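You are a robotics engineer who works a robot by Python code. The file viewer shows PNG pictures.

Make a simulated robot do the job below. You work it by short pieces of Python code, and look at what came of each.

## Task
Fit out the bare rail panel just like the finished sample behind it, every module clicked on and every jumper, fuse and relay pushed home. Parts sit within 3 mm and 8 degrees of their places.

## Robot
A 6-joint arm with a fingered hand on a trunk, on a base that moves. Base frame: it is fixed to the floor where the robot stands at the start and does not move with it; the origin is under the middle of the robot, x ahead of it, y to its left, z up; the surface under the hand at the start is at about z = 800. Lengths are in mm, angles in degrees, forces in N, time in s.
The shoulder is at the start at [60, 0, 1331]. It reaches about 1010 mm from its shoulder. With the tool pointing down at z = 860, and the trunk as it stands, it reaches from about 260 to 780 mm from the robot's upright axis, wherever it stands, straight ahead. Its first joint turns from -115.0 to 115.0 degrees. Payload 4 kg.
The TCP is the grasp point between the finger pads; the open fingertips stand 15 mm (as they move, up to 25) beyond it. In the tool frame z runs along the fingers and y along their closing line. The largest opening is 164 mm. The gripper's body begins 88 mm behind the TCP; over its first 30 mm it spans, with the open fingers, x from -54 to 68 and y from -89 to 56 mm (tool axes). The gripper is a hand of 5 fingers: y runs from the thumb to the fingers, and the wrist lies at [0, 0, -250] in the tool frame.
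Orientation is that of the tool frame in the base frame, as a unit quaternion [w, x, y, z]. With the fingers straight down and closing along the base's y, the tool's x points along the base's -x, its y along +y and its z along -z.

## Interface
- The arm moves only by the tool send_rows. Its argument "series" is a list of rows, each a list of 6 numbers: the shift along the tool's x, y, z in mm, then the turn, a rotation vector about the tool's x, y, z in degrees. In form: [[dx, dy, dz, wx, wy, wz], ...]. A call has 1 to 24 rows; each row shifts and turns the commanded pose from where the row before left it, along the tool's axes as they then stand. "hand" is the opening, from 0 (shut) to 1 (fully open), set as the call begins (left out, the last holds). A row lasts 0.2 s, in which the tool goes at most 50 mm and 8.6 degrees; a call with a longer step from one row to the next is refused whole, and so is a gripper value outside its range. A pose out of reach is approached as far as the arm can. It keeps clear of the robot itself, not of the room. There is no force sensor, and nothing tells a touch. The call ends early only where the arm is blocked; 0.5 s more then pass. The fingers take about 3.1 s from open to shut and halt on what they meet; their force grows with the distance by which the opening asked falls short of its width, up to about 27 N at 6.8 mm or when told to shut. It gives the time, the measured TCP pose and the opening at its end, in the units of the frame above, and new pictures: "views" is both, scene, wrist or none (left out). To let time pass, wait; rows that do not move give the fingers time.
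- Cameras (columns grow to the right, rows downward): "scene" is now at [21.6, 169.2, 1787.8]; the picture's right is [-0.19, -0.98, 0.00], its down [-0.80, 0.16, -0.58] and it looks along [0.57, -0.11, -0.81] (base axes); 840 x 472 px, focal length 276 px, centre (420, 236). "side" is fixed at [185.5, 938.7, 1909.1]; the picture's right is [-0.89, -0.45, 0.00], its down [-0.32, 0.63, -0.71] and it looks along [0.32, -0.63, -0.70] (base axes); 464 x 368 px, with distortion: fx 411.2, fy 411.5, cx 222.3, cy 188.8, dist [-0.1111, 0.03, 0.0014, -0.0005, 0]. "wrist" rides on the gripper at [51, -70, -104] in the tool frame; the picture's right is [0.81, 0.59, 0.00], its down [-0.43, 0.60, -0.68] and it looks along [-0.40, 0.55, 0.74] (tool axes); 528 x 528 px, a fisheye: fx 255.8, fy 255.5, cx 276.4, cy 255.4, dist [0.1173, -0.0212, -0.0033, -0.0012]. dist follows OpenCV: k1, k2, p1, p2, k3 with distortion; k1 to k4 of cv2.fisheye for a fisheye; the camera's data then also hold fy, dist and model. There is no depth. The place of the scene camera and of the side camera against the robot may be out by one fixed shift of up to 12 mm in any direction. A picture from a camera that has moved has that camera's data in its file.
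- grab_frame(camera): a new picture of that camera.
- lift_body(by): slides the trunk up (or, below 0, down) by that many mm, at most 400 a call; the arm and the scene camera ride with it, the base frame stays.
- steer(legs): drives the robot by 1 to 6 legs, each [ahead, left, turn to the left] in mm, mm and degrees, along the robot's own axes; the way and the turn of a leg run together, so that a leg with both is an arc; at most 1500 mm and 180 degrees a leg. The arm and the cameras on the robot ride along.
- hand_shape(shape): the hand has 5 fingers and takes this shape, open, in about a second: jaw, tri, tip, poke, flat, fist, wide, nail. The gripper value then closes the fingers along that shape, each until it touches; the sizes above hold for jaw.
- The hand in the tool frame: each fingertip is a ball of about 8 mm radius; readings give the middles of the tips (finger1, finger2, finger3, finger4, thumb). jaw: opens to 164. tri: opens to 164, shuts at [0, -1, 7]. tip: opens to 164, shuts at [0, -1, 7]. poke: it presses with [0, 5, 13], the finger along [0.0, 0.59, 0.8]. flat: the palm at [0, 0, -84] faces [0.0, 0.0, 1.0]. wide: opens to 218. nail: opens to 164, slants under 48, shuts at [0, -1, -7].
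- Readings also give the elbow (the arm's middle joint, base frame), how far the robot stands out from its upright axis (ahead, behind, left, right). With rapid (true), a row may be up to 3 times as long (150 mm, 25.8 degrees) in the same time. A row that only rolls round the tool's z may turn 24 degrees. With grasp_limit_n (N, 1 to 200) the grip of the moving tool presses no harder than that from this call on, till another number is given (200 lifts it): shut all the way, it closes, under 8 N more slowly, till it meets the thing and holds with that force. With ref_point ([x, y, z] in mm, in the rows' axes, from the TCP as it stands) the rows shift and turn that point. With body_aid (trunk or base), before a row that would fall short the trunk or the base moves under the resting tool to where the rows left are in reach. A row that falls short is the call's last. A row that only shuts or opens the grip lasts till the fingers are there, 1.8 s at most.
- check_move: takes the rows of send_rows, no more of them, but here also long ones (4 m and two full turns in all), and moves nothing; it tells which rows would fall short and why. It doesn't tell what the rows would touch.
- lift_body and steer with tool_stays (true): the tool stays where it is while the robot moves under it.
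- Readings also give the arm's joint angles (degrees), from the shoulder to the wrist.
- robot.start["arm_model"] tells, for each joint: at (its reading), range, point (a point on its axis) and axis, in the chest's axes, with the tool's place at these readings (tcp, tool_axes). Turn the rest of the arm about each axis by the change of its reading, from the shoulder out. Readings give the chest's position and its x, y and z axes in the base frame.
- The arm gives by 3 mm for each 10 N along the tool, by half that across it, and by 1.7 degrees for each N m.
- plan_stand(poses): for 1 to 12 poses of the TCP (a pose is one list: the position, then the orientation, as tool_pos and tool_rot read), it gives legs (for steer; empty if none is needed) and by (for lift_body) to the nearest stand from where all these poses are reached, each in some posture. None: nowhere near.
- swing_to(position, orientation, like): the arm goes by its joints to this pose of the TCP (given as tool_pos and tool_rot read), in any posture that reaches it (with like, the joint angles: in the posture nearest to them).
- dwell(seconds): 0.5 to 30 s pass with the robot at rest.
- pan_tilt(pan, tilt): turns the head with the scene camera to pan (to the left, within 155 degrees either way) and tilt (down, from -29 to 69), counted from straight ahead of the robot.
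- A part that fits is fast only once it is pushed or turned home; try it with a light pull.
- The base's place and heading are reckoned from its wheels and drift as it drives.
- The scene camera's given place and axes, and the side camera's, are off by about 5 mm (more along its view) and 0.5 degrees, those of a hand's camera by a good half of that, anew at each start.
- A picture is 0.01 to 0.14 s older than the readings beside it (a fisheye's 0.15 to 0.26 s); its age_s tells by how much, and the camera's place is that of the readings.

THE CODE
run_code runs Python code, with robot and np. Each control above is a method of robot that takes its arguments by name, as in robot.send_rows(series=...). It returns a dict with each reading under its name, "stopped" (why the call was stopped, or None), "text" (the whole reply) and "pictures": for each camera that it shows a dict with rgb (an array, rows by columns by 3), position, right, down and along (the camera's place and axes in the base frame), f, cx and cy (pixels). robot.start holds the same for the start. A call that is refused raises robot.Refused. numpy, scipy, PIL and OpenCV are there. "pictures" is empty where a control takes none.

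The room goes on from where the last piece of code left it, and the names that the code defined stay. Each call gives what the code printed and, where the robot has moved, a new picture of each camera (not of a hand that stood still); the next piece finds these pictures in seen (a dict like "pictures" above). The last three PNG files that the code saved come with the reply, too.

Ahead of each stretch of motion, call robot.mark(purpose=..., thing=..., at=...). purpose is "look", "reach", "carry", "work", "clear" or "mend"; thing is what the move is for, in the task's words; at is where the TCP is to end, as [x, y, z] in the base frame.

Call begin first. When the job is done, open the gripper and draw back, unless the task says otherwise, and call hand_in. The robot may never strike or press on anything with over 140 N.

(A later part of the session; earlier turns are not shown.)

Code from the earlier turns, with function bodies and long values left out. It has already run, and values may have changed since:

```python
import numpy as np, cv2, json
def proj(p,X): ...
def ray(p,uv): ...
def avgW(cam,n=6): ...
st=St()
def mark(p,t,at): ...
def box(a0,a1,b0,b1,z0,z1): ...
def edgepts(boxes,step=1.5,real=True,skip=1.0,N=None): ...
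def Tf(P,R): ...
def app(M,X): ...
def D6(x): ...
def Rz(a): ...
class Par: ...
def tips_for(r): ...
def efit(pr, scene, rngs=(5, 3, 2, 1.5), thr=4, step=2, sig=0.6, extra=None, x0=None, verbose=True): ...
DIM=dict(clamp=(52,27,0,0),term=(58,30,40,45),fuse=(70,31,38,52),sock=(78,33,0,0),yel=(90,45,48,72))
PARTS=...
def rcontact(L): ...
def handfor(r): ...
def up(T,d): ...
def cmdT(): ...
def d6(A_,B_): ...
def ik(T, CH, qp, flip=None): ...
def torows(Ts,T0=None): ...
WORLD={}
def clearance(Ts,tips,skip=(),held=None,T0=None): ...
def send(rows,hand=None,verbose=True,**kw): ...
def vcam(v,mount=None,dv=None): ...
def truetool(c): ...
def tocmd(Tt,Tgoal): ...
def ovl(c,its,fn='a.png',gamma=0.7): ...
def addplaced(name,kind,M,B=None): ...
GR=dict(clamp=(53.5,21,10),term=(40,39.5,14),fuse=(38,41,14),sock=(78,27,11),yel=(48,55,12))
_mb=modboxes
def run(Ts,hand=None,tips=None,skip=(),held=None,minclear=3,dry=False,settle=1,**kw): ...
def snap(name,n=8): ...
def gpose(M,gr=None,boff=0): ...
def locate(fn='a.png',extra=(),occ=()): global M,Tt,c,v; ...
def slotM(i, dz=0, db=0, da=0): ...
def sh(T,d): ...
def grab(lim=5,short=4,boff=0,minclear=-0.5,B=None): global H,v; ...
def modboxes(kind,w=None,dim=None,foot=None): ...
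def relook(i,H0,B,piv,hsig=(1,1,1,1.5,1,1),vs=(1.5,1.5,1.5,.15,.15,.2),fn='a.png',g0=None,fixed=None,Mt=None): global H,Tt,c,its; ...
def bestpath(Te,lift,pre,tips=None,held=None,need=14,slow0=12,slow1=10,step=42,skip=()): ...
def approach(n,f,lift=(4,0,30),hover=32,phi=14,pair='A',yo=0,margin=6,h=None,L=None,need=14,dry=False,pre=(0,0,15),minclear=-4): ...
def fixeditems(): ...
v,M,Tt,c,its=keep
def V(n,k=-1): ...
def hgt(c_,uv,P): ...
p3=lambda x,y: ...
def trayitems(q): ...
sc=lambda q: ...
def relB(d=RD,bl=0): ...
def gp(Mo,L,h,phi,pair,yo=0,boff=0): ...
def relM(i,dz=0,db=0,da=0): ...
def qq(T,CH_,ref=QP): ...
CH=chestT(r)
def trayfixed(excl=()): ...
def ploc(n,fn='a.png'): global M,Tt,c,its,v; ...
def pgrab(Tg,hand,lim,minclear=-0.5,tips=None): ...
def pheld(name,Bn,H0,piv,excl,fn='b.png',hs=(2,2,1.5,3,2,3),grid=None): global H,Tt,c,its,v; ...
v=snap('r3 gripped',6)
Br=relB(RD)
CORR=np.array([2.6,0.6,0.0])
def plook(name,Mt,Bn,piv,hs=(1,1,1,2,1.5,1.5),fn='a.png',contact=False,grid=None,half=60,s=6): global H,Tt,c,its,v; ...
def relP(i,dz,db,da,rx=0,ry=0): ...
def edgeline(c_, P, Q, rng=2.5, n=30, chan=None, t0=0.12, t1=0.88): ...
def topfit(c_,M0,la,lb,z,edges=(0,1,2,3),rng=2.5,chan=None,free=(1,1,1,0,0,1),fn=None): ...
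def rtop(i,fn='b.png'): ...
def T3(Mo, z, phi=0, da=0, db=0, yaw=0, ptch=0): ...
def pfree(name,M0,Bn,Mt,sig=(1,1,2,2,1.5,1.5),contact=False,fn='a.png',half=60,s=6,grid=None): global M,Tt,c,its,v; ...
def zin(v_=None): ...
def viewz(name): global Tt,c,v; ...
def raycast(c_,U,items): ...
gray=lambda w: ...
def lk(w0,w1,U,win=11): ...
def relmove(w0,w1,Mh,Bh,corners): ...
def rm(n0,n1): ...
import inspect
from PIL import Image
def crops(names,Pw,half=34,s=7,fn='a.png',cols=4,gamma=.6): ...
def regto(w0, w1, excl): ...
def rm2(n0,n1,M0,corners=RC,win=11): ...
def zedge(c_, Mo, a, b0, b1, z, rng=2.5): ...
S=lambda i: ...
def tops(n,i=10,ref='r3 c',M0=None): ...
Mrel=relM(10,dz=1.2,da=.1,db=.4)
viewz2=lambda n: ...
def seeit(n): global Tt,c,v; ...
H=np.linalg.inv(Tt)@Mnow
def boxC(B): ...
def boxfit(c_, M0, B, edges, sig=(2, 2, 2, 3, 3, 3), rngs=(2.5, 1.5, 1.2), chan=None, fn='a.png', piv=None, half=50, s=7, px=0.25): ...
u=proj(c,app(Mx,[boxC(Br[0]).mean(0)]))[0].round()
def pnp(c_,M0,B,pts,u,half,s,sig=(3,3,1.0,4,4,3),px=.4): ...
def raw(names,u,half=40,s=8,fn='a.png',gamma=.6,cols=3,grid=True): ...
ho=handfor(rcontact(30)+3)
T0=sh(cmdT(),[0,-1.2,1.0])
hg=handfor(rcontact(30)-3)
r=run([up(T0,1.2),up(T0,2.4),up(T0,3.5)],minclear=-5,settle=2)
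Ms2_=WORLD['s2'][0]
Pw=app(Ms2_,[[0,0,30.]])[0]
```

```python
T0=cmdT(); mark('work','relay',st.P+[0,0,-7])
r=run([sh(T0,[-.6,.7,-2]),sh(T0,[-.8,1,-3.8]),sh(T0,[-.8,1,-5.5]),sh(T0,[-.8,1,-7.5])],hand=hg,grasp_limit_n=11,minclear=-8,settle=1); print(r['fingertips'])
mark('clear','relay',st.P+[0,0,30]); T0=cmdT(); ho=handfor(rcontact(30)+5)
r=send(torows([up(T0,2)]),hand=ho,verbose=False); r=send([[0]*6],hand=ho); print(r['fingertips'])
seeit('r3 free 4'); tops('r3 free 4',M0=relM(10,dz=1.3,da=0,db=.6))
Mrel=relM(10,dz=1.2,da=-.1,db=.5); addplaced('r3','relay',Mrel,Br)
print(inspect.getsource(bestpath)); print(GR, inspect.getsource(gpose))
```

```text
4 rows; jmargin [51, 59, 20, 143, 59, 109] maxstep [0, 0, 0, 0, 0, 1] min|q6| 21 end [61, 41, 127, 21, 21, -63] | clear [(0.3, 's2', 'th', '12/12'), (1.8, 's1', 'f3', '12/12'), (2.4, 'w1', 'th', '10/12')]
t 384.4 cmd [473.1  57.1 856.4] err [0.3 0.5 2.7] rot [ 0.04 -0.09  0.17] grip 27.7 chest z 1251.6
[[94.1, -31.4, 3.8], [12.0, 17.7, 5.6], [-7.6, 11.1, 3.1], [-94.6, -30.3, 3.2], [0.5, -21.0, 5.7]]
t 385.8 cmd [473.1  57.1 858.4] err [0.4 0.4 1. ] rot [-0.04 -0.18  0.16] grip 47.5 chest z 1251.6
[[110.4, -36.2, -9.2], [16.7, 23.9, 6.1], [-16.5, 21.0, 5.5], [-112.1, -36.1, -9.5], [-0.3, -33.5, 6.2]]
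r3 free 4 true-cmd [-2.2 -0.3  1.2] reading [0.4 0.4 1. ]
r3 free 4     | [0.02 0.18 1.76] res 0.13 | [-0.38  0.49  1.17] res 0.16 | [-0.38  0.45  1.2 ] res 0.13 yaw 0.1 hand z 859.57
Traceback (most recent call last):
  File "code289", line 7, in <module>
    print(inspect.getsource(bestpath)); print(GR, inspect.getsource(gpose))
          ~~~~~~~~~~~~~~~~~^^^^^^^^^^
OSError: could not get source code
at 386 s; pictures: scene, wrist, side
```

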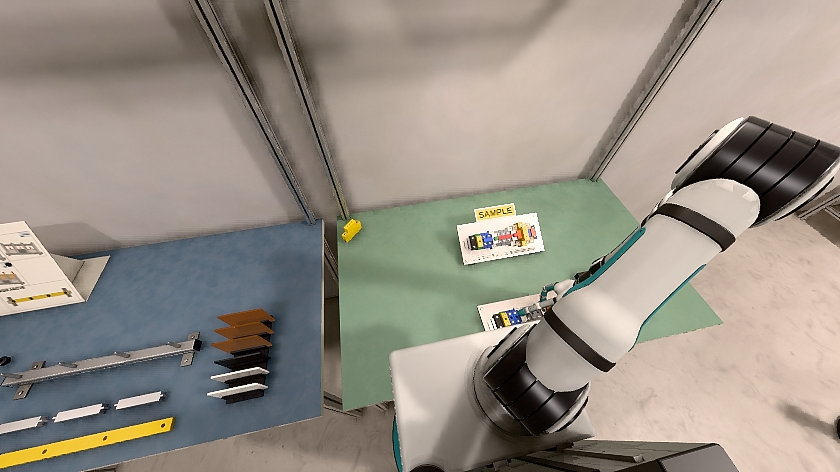

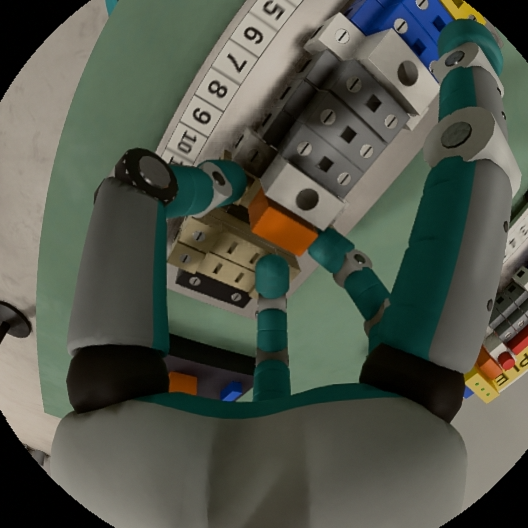

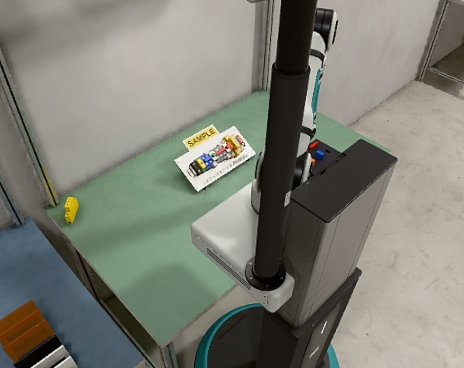

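```python
print(GR); 
print({k:(WORLD[k][0][:3,3].round(0).tolist(),[b.tolist() for b in WORLD[k][1]]) for k in('wall','y','stand')})
approach('y',0,phi=12,pair='A',h=55,L=48.3,lift=(0,0,40),dry=True)
Tg=gpose(st.Mobj); print(Tg.round(2), ik(Tg,CH,np.array([-23,66,0,63,7,40,79.])).round(0)); print(clearance([Tg],tips_for(st.ro)))
```

```text
{'clamp': (53.5, 21, 10), 'term': (40.3, 40.3, 14), 'fuse': (36.4, 40.3, 14), 'sock': (79, 27.5, 14), 'yel': (48.3, 55, 12)}
{'wall': ([0.0, 0.0, 0.0], [[[1052.0, -600.0, 0.0], [1100.0, 1500.0, 2500.0]], [[1015.0, 665.0, 800.0], [1060.0, 710.0, 2500.0]]]), 'y': ([941.0, 665.0, 800.0], [[[-44.25, -8.6, 6.0], [44.25, 8.6, 45.7]], [[-26.0, -8.1, 0.0], [-19.0, 8.1, 6.0]], [[19.0, -8.1, 0.0], [26.0, 8.1, 6.0]], [[-24.15, -8.6, 45.7], [24.15, 8.6, 71.5]]]), 'stand': ([0.0, 0.0, 0.0], [[[705.0, 215.0, 800.0], [835.0, 245.0, 815.0]], [[790.0, 215.0, 800.0], [835.0, 245.0, 870.0]], [[760.0, 215.0, 800.0], [835.0, 245.0, 845.0]]])}
path ('cart', 0, 0, None) [(18.4, 'wall', 'f1', '151/151'), (19.4, 'r3', 'f4', '16/151')] arm 80
21 rows; jmargin [51, 48, 11, 127, 39, 92] maxstep [7, 5, 9, 4, 4, 10] min|q6| 18 end [-24, 63, 64, 7, 42, 80] | clear [(3.0, 's1', 'f3', '1/63'), (5.1, 's3', 'f3', '1/63'), (8.4, 's2', 'th', '1/63')]
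[[ 8.6000e-01  4.8000e-01  1.4000e-01  9.3345e+02]
 [ 4.7000e-01 -8.7000e-01  1.5000e-01  6.5622e+02]
 [ 2.0000e-01 -6.0000e-02 -9.8000e-01  8.8515e+02]
 [ 0.0000e+00  0.0000e+00  0.0000e+00  1.0000e+00]] [-24.  67.   0.  62.   7.  40.  80.]
[(8.8, 'y', 'f2', '1/1'), (13.8, 'wall', 'f1', '1/1'), (63.7, 'table', 'f3', '1/1'), (314.0, 'sample', 'f3', '1/1')]
at 386 s; pictures: scene, wrist, side
```

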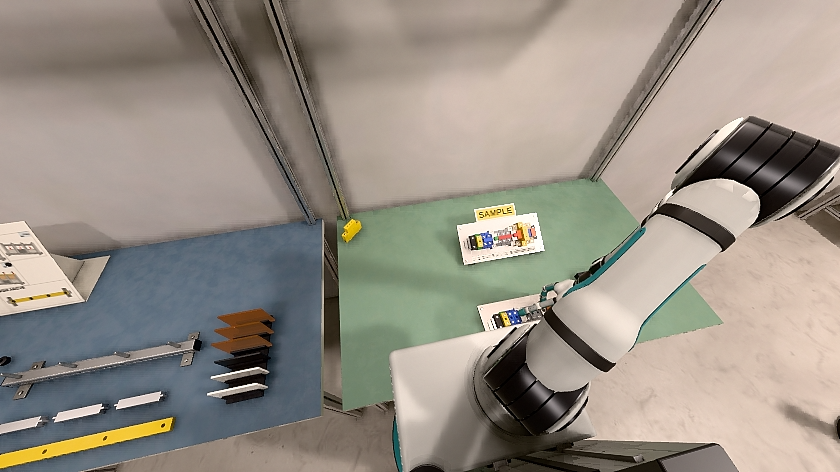

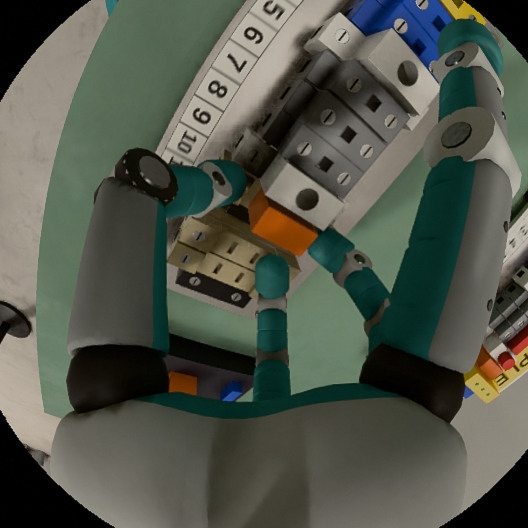

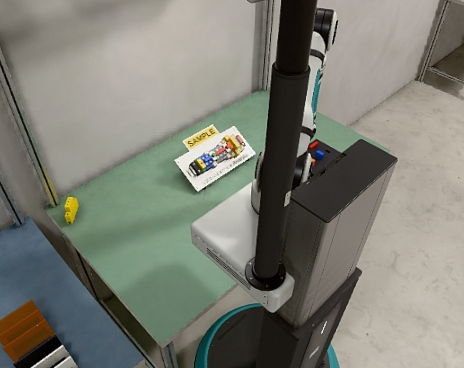

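```python
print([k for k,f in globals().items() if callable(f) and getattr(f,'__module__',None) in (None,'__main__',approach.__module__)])
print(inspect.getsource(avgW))
ps=avgW('scene',8); pd=avgW('side',8)
def drawpts(c_,P,u,half,s):
    A=np.asarray(c_['rgb'],np.float32); B=cv2.warpAffine(A,np.array([[1/s,0,u[0]-half],[0,1/s,u[1]-half]]),(2*half*s,2*half*s),flags=cv2.INTER_CUBIC|cv2.WARP_INVERSE_MAP); a=np.clip(B,0,255).astype(np.uint8).copy()
    for p in ((proj(c_,P)-u+half)*s).round().astype(int): cv2.circle(a,tuple(map(int,p)),1,(255,0,255),-1)
    return a
P=np.vstack([app(WORLD['y'][0],edgepts(WORLD['y'][1],4,skip=0)[0]),edgepts([box(1015,1052,665,710,800,1000)],5,skip=0)[0],np.c_[np.full(40,1052),np.linspace(500,700,40),np.full(40,800)]])
Image.fromarray(np.hstack([drawpts(c_,P,proj(c_,np.array([[990,670,860.]]))[0].round(),40,9) for c_ in(ps,pd)])).save('a.png')
print(app(Tg,tips_for(st.ro)).round(0))
```

```text
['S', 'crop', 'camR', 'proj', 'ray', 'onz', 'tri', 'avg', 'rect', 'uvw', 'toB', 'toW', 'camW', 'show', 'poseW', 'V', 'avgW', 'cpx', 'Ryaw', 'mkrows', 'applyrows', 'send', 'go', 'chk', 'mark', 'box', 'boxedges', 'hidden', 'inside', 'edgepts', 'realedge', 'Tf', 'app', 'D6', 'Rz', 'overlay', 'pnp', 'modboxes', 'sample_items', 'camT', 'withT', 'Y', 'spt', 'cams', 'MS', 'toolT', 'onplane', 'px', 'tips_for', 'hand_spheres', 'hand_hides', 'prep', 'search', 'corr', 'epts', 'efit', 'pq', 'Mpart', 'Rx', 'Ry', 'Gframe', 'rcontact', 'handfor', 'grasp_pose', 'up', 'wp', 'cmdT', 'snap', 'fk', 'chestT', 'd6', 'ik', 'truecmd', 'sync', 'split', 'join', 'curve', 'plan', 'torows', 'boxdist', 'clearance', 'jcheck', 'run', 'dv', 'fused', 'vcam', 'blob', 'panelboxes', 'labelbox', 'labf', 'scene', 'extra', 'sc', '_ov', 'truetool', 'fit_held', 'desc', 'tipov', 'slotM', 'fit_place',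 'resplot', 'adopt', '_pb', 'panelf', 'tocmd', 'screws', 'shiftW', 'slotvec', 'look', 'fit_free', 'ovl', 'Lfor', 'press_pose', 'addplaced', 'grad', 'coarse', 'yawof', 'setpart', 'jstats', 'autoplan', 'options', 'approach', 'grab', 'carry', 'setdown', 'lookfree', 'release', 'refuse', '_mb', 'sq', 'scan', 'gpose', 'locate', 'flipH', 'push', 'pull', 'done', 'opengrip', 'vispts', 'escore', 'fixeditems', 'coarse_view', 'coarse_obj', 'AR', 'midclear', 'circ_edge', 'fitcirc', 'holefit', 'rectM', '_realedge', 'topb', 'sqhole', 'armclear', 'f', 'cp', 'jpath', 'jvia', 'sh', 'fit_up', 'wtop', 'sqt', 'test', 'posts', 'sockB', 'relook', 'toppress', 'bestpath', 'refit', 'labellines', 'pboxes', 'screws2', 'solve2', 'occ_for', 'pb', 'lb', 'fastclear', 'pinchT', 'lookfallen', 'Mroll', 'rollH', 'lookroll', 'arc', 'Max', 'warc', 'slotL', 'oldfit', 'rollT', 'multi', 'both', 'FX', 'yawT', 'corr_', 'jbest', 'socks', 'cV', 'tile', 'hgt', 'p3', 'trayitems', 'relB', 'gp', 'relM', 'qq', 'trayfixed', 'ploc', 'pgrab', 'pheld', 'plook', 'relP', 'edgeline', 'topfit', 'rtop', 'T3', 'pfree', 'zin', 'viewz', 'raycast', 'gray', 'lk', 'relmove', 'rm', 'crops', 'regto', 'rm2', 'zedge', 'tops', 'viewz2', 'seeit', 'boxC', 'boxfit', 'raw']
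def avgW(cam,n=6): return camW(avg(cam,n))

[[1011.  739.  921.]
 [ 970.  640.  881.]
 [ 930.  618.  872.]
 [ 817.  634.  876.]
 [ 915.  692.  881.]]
at 386 s; pictures: a.png
```

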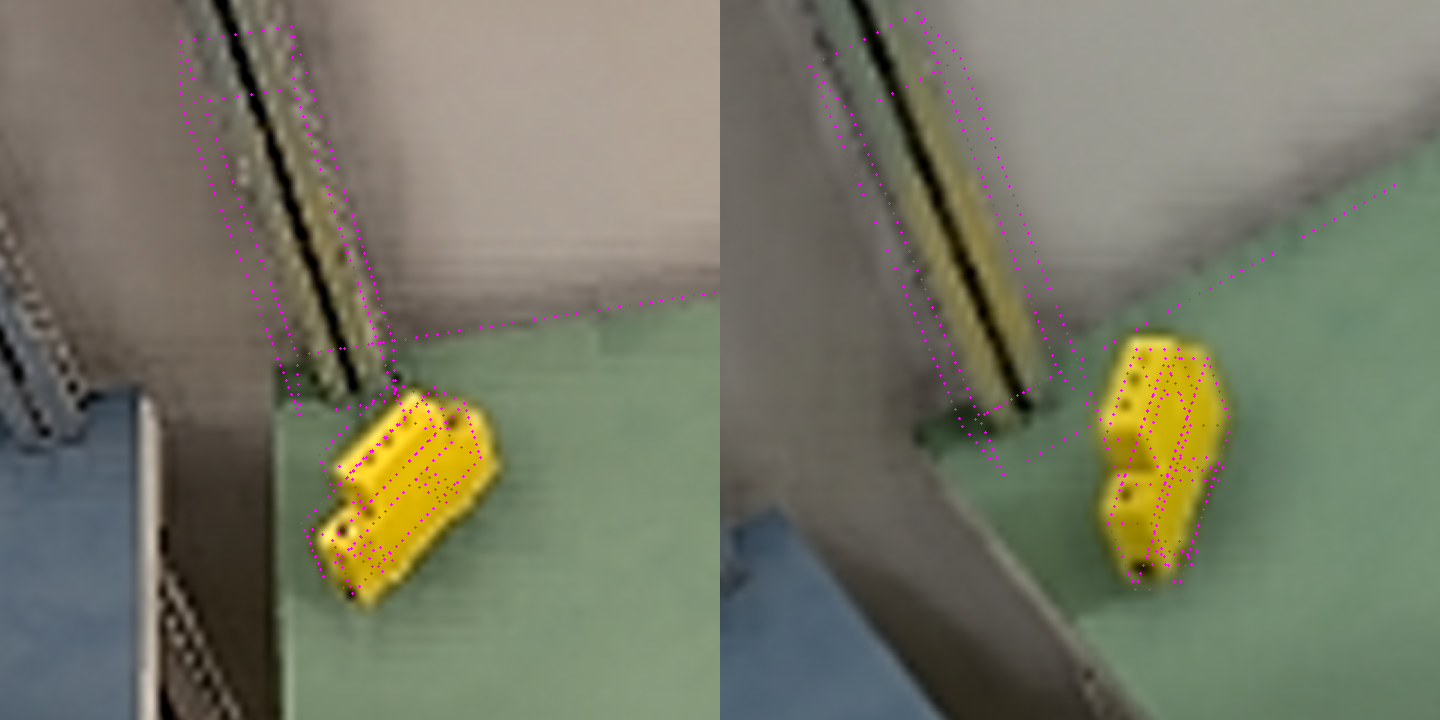

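```python
WORLD['wall'][1].append(box(1010,1060,775,830,800,2500))
r=approach('y',0,phi=12,pair='A',h=55,L=48.3,lift=(0,0,40)); r=send([[0]*6],verbose=False)
locate()
print('tips in module',app(np.linalg.inv(M)@Tt,v['tips']).round(1).tolist())
```

```text
path ('cart', 0, 0, None) [(18.4, 'wall', 'f1', '151/151'), (19.4, 'r3', 'f4', '16/151')] arm 80
21 rows; jmargin [51, 48, 11, 127, 39, 92] maxstep [7, 5, 9, 4, 4, 10] min|q6| 18 end [-24, 63, 64, 7, 42, 80] | clear [(3.0, 's1', 'f3', '1/63'), (5.1, 's3', 'f3', '1/63'), (8.4, 's2', 'th', '1/63')]
t 391.2 cmd [933.4 656.2 917.1] err [-0.2  1.   1.5] rot [0.06 0.09 0.05] grip 64.6 chest z 1252.2
vs cmd: reading [ 0.4  -1.05 -0.93  0.11 -0.16 -0.02] cam [ 1.7  -0.78 -2.64  0.15 -0.12 -0.15]
fit n=120 median 0.26 px, inliers 0.74
vs expected [-4.89  1.2  -0.55  0.    0.   -1.02] z -0.55
tips in module [[2.6, 100.7, 126.6], [42.5, 2.1, 90.4], [28.3, -41.9, 79.2], [-63.5, -109.4, 83.8], [-33.8, 0.6, 89.4]]
at 392 s; pictures: scene, wrist, side, a.png
```

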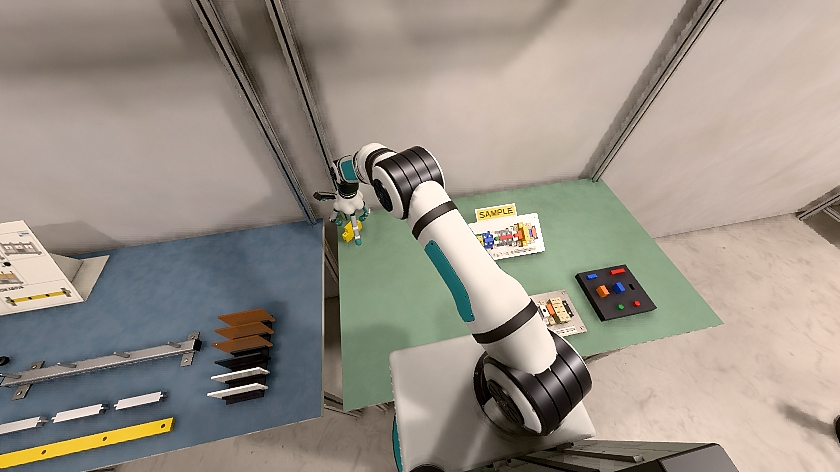

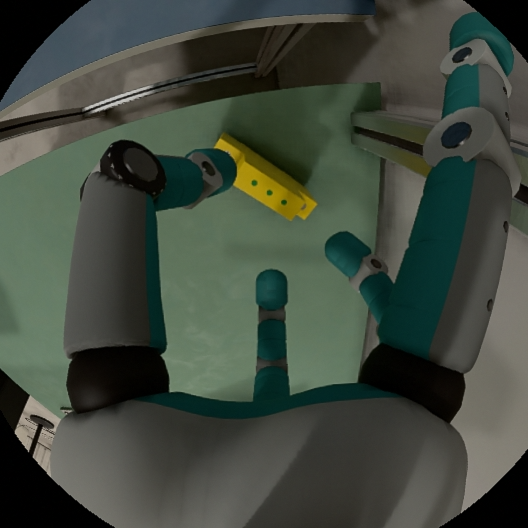

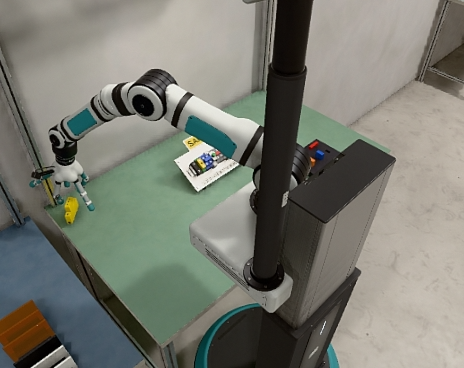

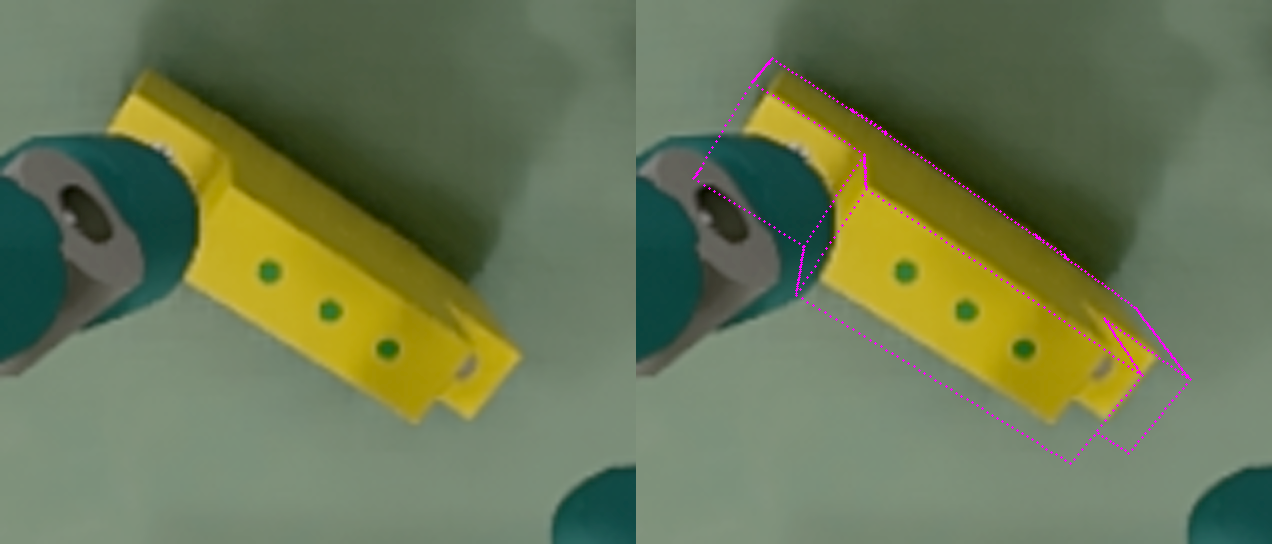

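```python
ZTAB=800.43
def Mpart(x,y,a,z=None): return Tf([x,y,ZTAB if z is None else z],Rz(a))
st.Mobj=Mpart(*PARTS['y'][1:]); locate()
print('tips in module',app(np.linalg.inv(M)@Tt,v['tips']).round(1).tolist())
# the post's foot in this view
print(proj(c,np.array([[1015,665,800],[1015,710,800],[1052,665,800],[1052,710,800.]])).round(0))
for p in [(353,113),(352,143),(380,82)]:
    d=ray(c,np.array(p,float)); print(p,(c['position']+d*(ZTAB-c['position'][2])/d[2]).round(0))
```

```text
vs cmd: reading [ 0.4  -1.05 -0.93  0.11 -0.16 -0.02] cam [ 1.7  -0.78 -2.64  0.15 -0.12 -0.15]
fit n=181 median 0.27 px, inliers 0.82
vs expected [-2.2  -1.83  1.02  0.    0.   -0.78] z 1.02
tips in module [[0.2, 103.7, 150.6], [39.8, 5.0, 114.3], [25.4, -39.1, 103.2], [-66.6, -106.2, 107.8], [-36.5, 3.8, 113.4]]
[[341. 154.]
 [339. 105.]
 [377. 150.]
 [377. 102.]]
(353, 113) [1028.  702.  800.]
(352, 143) [1026.  674.  800.]
(380, 82) [1056.  728.  800.]
at 392 s; pictures: a.png
```

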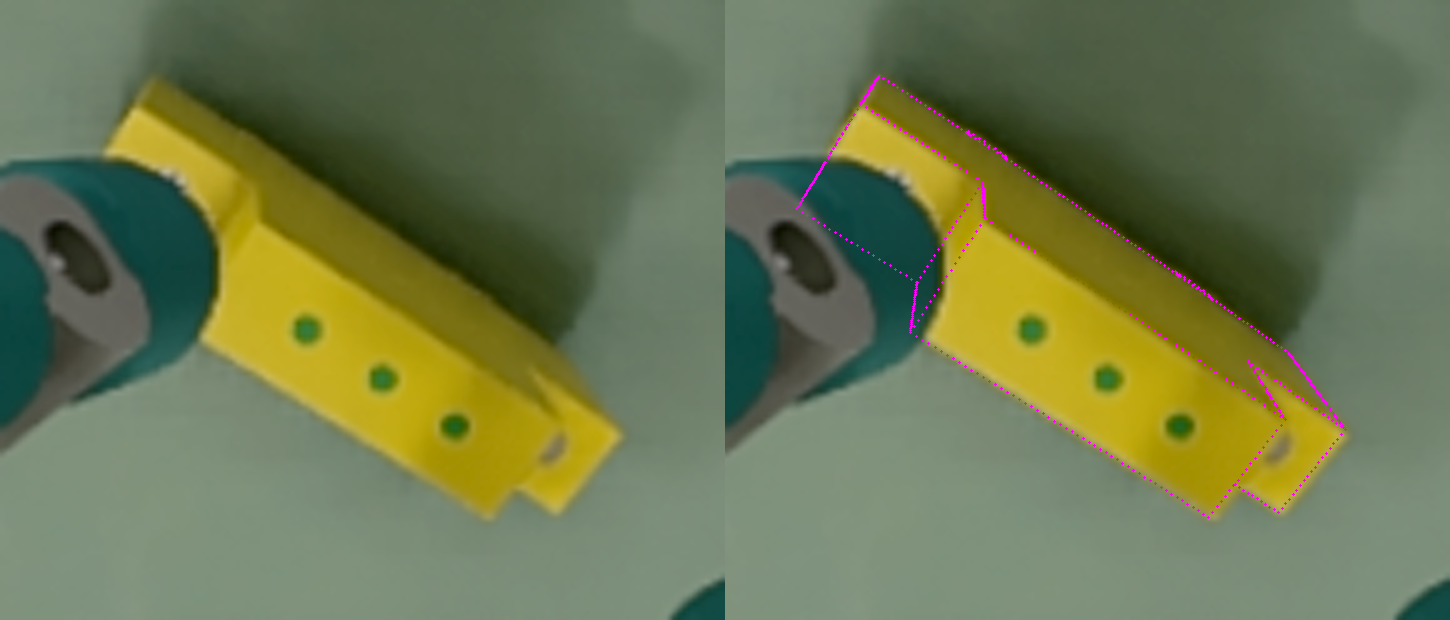

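```python
WORLD['wall'][1][1]=box(1022,1060,669,705,800,2500)
mark('reach','yellow module',gpose(M)[:3,3]); grab(lim=8,short=4)
```

```text
to grasp [-14.    2.5  55.5  -0.3   0.2   0.8]
5 rows; jmargin [88, 82, 60, 157, 40, 91] maxstep [0, 2, 1, 1, 1, 1] min|q6| 38 end [-24, 69, 62, 7, 38, 81] | clear [(1.5, 'y', 'th', '15/15'), (22.5, 'wall', 'f1', '1/15'), (37.8, 'table', 'f3', '15/15')]
t 393.0 cmd [930.5 655.9 859.9] err [ 1.2 -0.3  0.8] rot [-0.12  0.06  0.08] grip 64.6 chest z 1252.2
grip 49.4 [[98.1, -31.9, 1.4], [18.2, 26.8, 5.7], [-14.4, 20.6, 3.7], [-99.2, -31.9, -0.6], [-0.4, -30.6, 6.5]]
fit n=214 median 0.21 px, inliers 0.85
  dh [ 1.36 -0.97  0.94  0.93  0.18 -0.18]
tips in module [[1.7, -91.0, 77.2], [-29.8, 0.5, 55.1], [-13.9, 29.5, 51.4], [62.0, 93.8, 43.0], [30.6, 0.5, 54.1]]
at 395 s; pictures: scene, wrist, side, b.png
```

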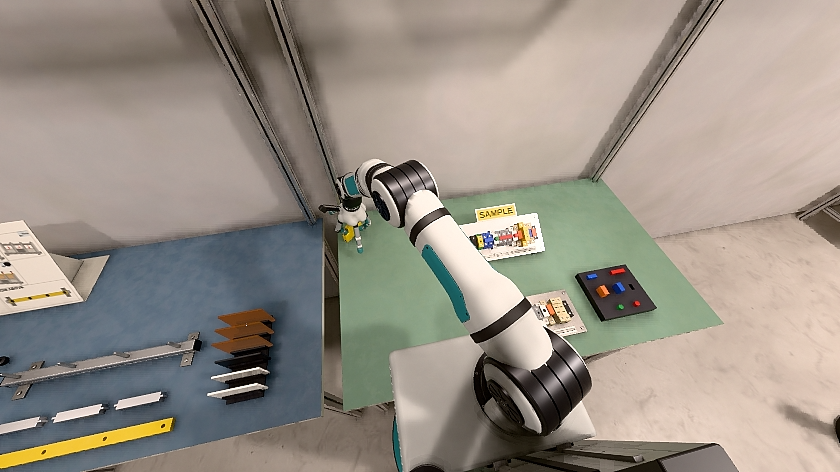

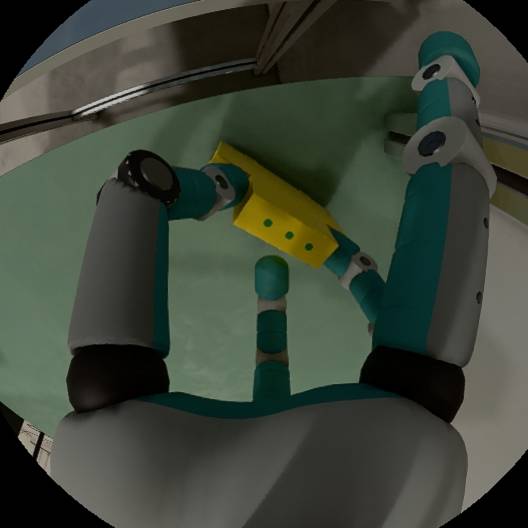

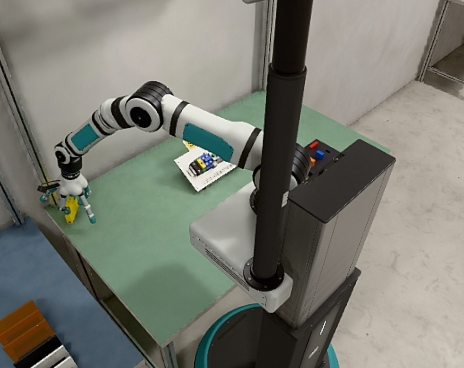

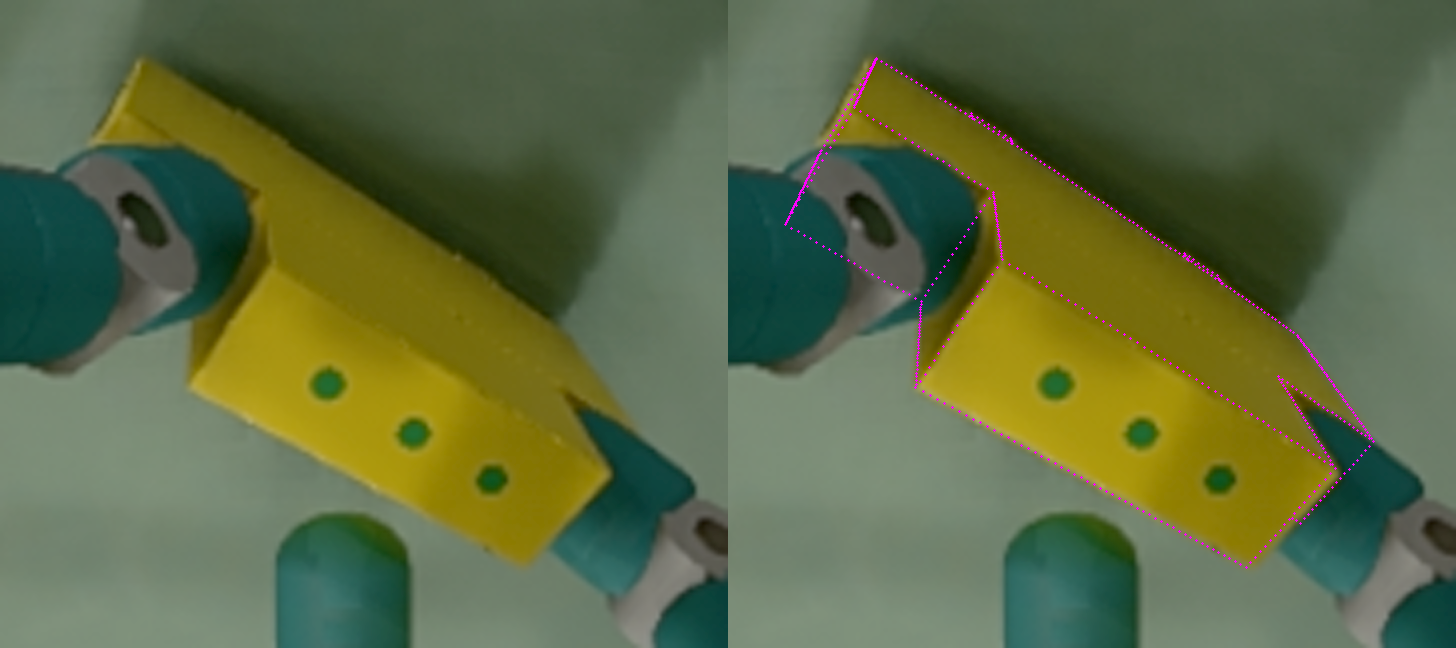

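```python
By=modboxes('yel'); WORLD.pop('y',None); Hi=np.linalg.inv(H)
Te=slotM(11,dz=40,db=3.0)@Hi; Te=sh(Te,CORR)
Ts,cl=bestpath(Te,(-8,-6,40),(0,-5,45),None,(H,By),20,slow0=10,slow1=7,step=38)
run(Ts,held=(H,By),minclear=2,dry=True); print(np.array([T[:3,3] for T in Ts]).round(0).tolist())
```

```text
path ('cart', 0, 0, None) [(23.8, 'r3', 'held', '165/169'), (25.5, 'sample', 'held', '108/169')] arm 106
24 rows; jmargin [51, 44, 13, 135, 43, 91] maxstep [6, 5, 9, 3, 3, 8] min|q6| 22 end [61, 35, 125, 11, 31, -53] | clear [(3.3, 'r3', 'held', '72/72'), (5.6, 'table', 'held', '1/72'), (8.2, 's1', 'held', '72/72')]
[[928.0, 654.0, 875.0], [915.0, 639.0, 895.0], [893.0, 609.0, 903.0], [871.0, 578.0, 906.0], [849.0, 548.0, 909.0], [826.0, 517.0, 911.0], [804.0, 486.0, 914.0], [782.0, 456.0, 917.0], [760.0, 425.0, 920.0], [737.0, 395.0, 922.0], [715.0, 364.0, 925.0], [693.0, 333.0, 928.0], [671.0, 303.0, 930.0], [649.0, 272.0, 933.0], [626.0, 241.0, 936.0], [604.0, 211.0, 938.0], [582.0, 180.0, 941.0], [560.0, 149.0, 944.0], [538.0, 119.0, 946.0], [515.0, 88.0, 949.0], [493.0, 57.0, 950.0], [474.0, 33.0, 937.0], [473.0, 34.0, 918.0], [473.0, 35.0, 909.0]]
at 395 s; pictures: scene, wrist, side
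```

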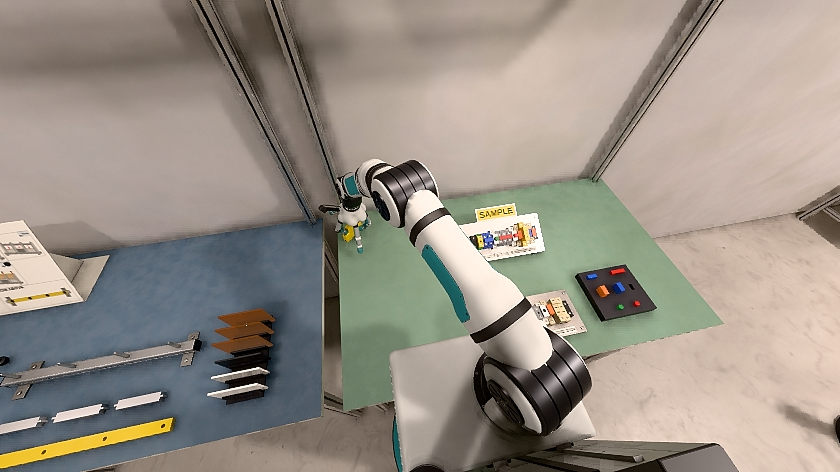

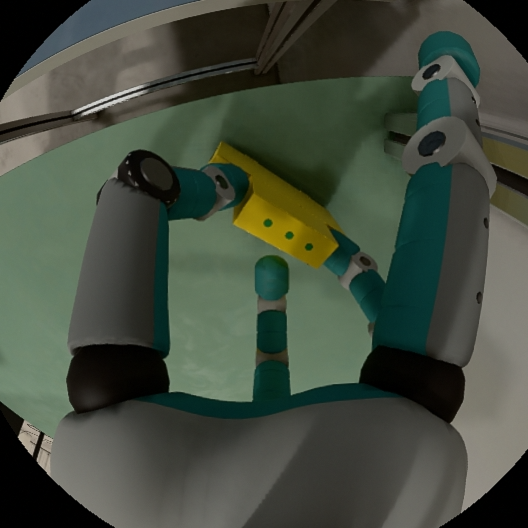

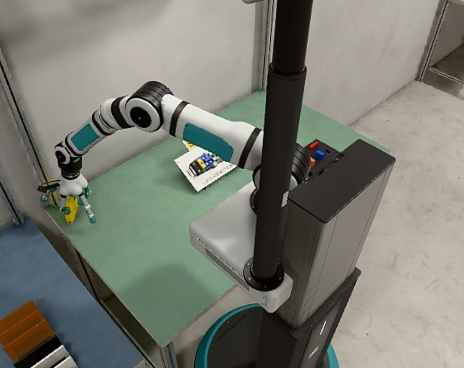

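```python
Te=sh(slotM(11,dz=41,db=3.5)@Hi,CORR)
Ts,cl=bestpath(Te,(-8,-6,40),(0,-6,55),None,(H,By),20,slow0=10,slow1=7,step=38)
mark('carry','yellow module',(slotM(11)@Hi)[:3,3]); r=run(Ts,held=(H,By),minclear=2,settle=2); print(r['fingertips'])
v=snap('y over'); relook(11,H,By,55,hsig=(1.5,1.5,1,2,1,1.5))
```

```text
path ('cart', 0, 0, None) [(27.3, 'sample', 'held', '112/175'), (33.1, 'r3', 'held', '175/175')] arm 107
25 rows; jmargin [50, 42, 13, 136, 43, 91] maxstep [6, 5, 9, 3, 3, 8] min|q6| 22 end [61, 35, 125, 11, 31, -53] | clear [(3.8, 'r3', 'held', '75/75'), (5.4, 'table', 'held', '1/75'), (9.2, 's1', 'held', '75/75')]
t 401.3 cmd [473.4  34.5 910.1] err [2.3 0.3 0.1] rot [-0.11 -0.08  0.04] grip 46.6 chest z 1252.1
[[88.9, -28.7, 5.5], [18.8, 26.8, 7.3], [-13.6, 18.4, 4.2], [-95.6, -30.7, 1.9], [-0.4, -30.6, 6.5]]
fit n=1479 median 0.26 px, inliers 0.91
  dv [-1.73 -1.63 -0.92 -0.22 -0.15 -0.12] dh [-0.01  0.51 -2.31  0.13  0.09  0.24]
vs place [-1.52  4.89 39.55  0.44  0.36  0.39]  tool true-cmd [-1.44 -1.04  0.9 ]
tips in part [[1.1, -82.7, 73.8], [-29.9, -0.8, 55.9], [-11.9, 27.5, 53.4], [60.2, 89.5, 43.3], [30.6, -0.2, 56.4]]
at 401 s; pictures: scene, wrist, side, a.png
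```

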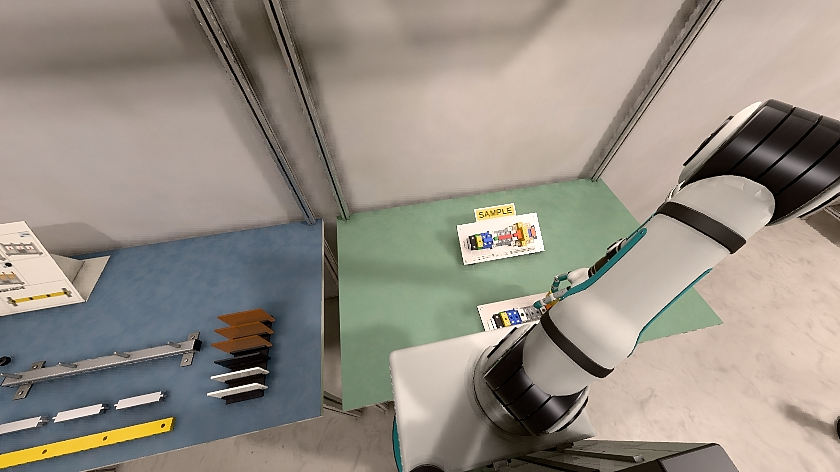

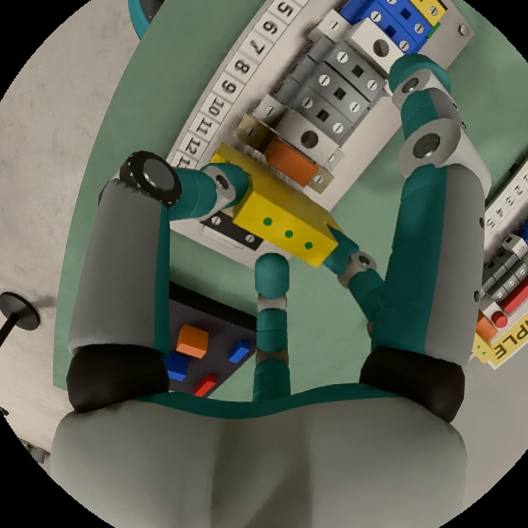

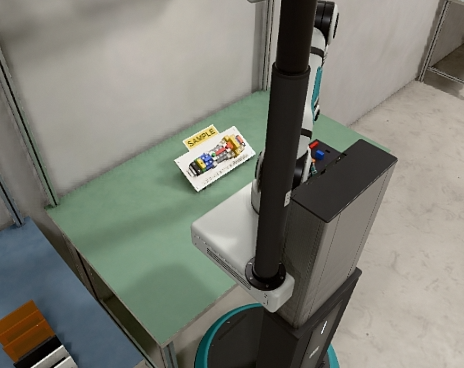

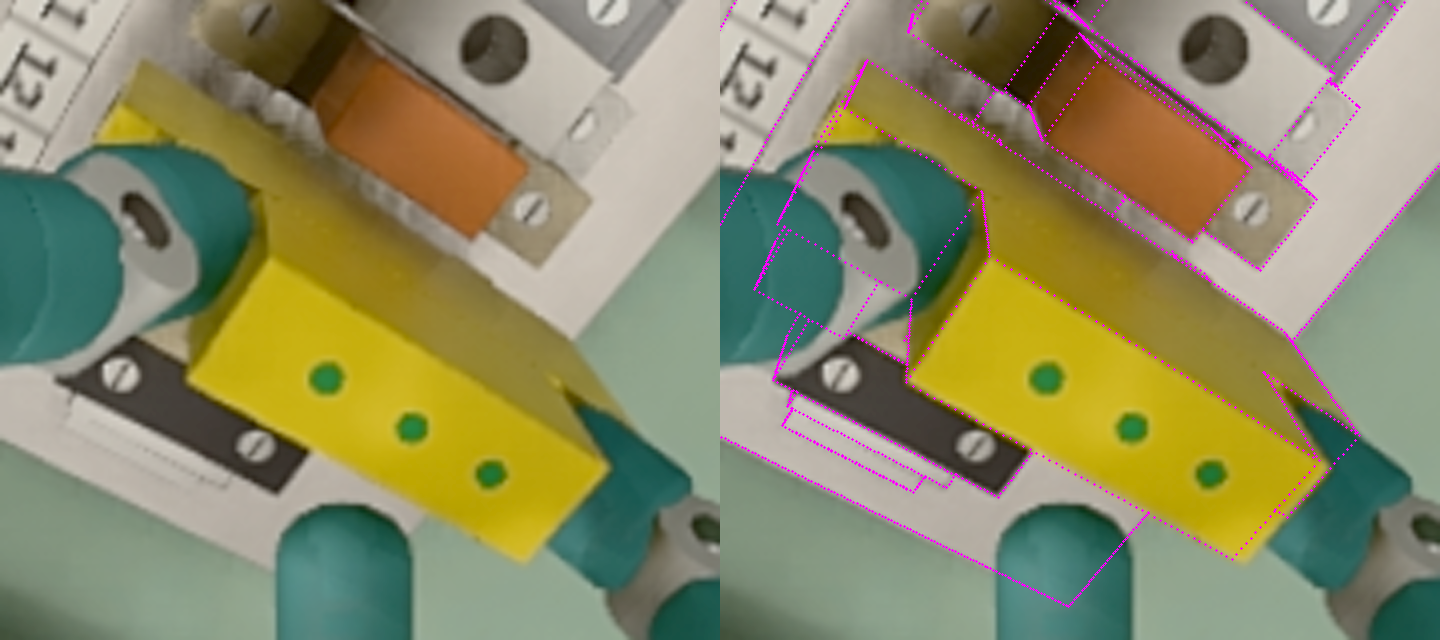

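```python
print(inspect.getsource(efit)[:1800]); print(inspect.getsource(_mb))
vh,vg,vo=V('y hover'),V('y gripped'),V('y over')
Hg=H@np.eye(4); My=WORLD.get('y',(st.M,))[0]@Tf([0,0,0],Rz(180))
def yB(d): return [box(-d[0],d[0],-8.7,8.7,5,d[1]),box(-26.3,-18.6,-8.45,8.45,0,5),box(18.6,26.3,-8.45,8.45,0,5),box(-d[2],d[2],-8.7,8.7,d[1],d[3])]
d0=np.array([44.25,45.3,24.15,71.]); off=Tf([0,0,55],np.eye(3)); offi=np.linalg.inv(off)
pr=Par(); pr.add('d',np.zeros(4),(1,1.5,1,1.5)); pr.add('m',np.zeros(6),(2,2,.5,.1,.1,2)); pr.add('h',np.array([0,0,1.5,0,0,0]),(1.5,1.5,.8,2,1,1.5)); pr.add('v',vo['dv'],(1,1,1,.15,.15,.2))
def scy(q):
    B=yB(d0+q['d']); Hq=Hg@off@D6(q['h'])@offi; cg=vcam(vg); co=vcam(vo,dv=q['v'])
    return [(vcam(vh),[(My@D6(q['m']),B)],[]),(cg,[(truetool(cg)@Hq,B)],[]),(co,[(truetool(co)@Hq,B)]+fixeditems(),[])]
q=efit(pr,scy,(3,2.5,2,1.5),thr=2.5,step=1.5,x0=np.r_[.3,0,.5,0,np.zeros(6),0,0,1.5,0,0,0,vo['dv']]); print({k:np.round(q[k],2) for k in 'dmhv'}, q['_sd']['d'].round(2),q['_sd']['h'].round(2))
c,its,_=scy(q)[2]; ovl(c,its,'a.png'); print('vs place',d6(slotM(11),its[0][0]).round(2)); print('on table z',(scy(q)[1][1][0][0][2,3]-ZTAB).round(2))
```

```text
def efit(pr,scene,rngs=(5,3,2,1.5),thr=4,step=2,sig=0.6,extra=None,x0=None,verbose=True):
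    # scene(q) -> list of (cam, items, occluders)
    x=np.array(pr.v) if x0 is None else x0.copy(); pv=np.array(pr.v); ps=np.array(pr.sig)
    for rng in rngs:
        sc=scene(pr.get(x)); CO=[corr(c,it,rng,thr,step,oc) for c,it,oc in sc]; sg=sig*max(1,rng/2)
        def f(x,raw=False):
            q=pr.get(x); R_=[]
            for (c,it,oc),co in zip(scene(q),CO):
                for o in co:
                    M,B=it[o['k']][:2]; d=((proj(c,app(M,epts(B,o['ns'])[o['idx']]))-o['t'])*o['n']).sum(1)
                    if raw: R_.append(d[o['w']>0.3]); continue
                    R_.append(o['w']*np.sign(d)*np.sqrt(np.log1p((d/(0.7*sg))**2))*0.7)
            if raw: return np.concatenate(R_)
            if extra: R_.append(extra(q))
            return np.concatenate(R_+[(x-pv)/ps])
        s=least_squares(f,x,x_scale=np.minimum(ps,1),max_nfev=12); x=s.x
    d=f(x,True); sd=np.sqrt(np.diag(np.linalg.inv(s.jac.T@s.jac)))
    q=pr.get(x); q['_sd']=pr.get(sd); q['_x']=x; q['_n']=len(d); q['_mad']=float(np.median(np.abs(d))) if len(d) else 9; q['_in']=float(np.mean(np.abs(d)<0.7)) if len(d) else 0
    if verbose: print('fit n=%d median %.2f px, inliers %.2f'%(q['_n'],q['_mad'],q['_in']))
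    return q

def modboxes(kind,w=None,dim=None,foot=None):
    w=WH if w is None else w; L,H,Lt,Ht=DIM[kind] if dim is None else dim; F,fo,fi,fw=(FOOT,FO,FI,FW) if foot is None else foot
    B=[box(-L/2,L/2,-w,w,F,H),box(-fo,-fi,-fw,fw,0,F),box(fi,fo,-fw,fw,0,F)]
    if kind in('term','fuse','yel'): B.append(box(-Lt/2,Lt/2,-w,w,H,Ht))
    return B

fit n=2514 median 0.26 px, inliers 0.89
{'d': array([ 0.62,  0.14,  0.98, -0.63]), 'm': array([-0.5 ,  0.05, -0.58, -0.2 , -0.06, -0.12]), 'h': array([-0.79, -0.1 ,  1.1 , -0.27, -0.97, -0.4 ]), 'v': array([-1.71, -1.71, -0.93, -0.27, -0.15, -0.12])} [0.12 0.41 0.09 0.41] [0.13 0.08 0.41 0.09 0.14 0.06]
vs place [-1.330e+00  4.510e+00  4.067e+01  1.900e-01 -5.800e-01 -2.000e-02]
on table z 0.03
at 401 s; pictures: a.png
```

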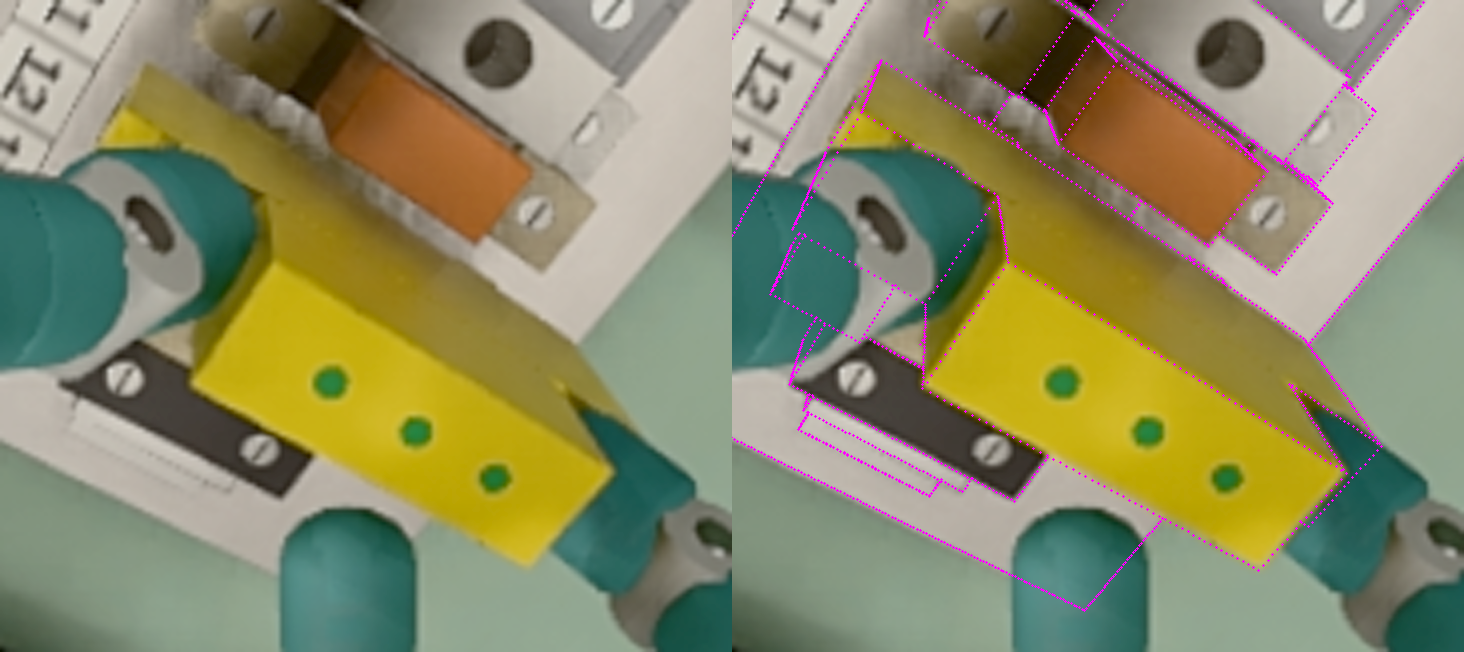

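```python
DIM['yel']=(2*(44.25+.62),45.44,2*(24.15+.98),70.37); By=modboxes('yel'); H=Hg@off@D6(q['h'])@offi; vo['dv']=q['v']; Tt=truetool(c); Hi=np.linalg.inv(H)
Tc=tocmd(Tt,slotM(11,dz=35.5,db=0.1,da=0.1)@Hi); T0=cmdT(); d=d6(T0,Tc); print(d.round(2))
r=run([T0@D6(d*.6),Tc],held=(H,By),minclear=0,settle=2)
v=snap('y low'); relook(11,H,By,55,hsig=(.3,.3,.2,.3,.3,.3))
```

```text
[ 2.38 -2.93  5.9  -0.48  0.36 -0.12]
2 rows; jmargin [50, 53, 22, 152, 51, 117] maxstep [0, 0, 0, 1, 1, 1] min|q6| 30 end [62, 35, 125, 12, 30, -55] | clear [(0.0, 'r3', 'held', '6/6'), (2.9, 's2', 'held', '6/6'), (3.5, 's1', 'held', '6/6')]
t 402.3 cmd [471.4  38.7 904.9] err [ 1.6 -0.6 -0.7] rot [ 0.12 -0.07  0.13] grip 46.6 chest z 1252.1
fit n=1555 median 0.26 px, inliers 0.88
  dv [-0.64 -1.31 -0.71 -0.14 -0.03 -0.11] dh [ 0.11 -0.01 -0.06  0.22  0.11 -0.02]
vs place [-0.47 -0.23 35.1  -0.05  0.05  0.  ]  tool true-cmd [-0.86 -0.79  0.51]
tips in part [[2.7, -82.5, 72.7], [-29.3, -0.9, 55.3], [-11.5, 27.5, 52.5], [60.0, 90.1, 41.5], [31.3, 0.2, 54.9]]
at 402 s; pictures: scene, wrist, side, a.png
```

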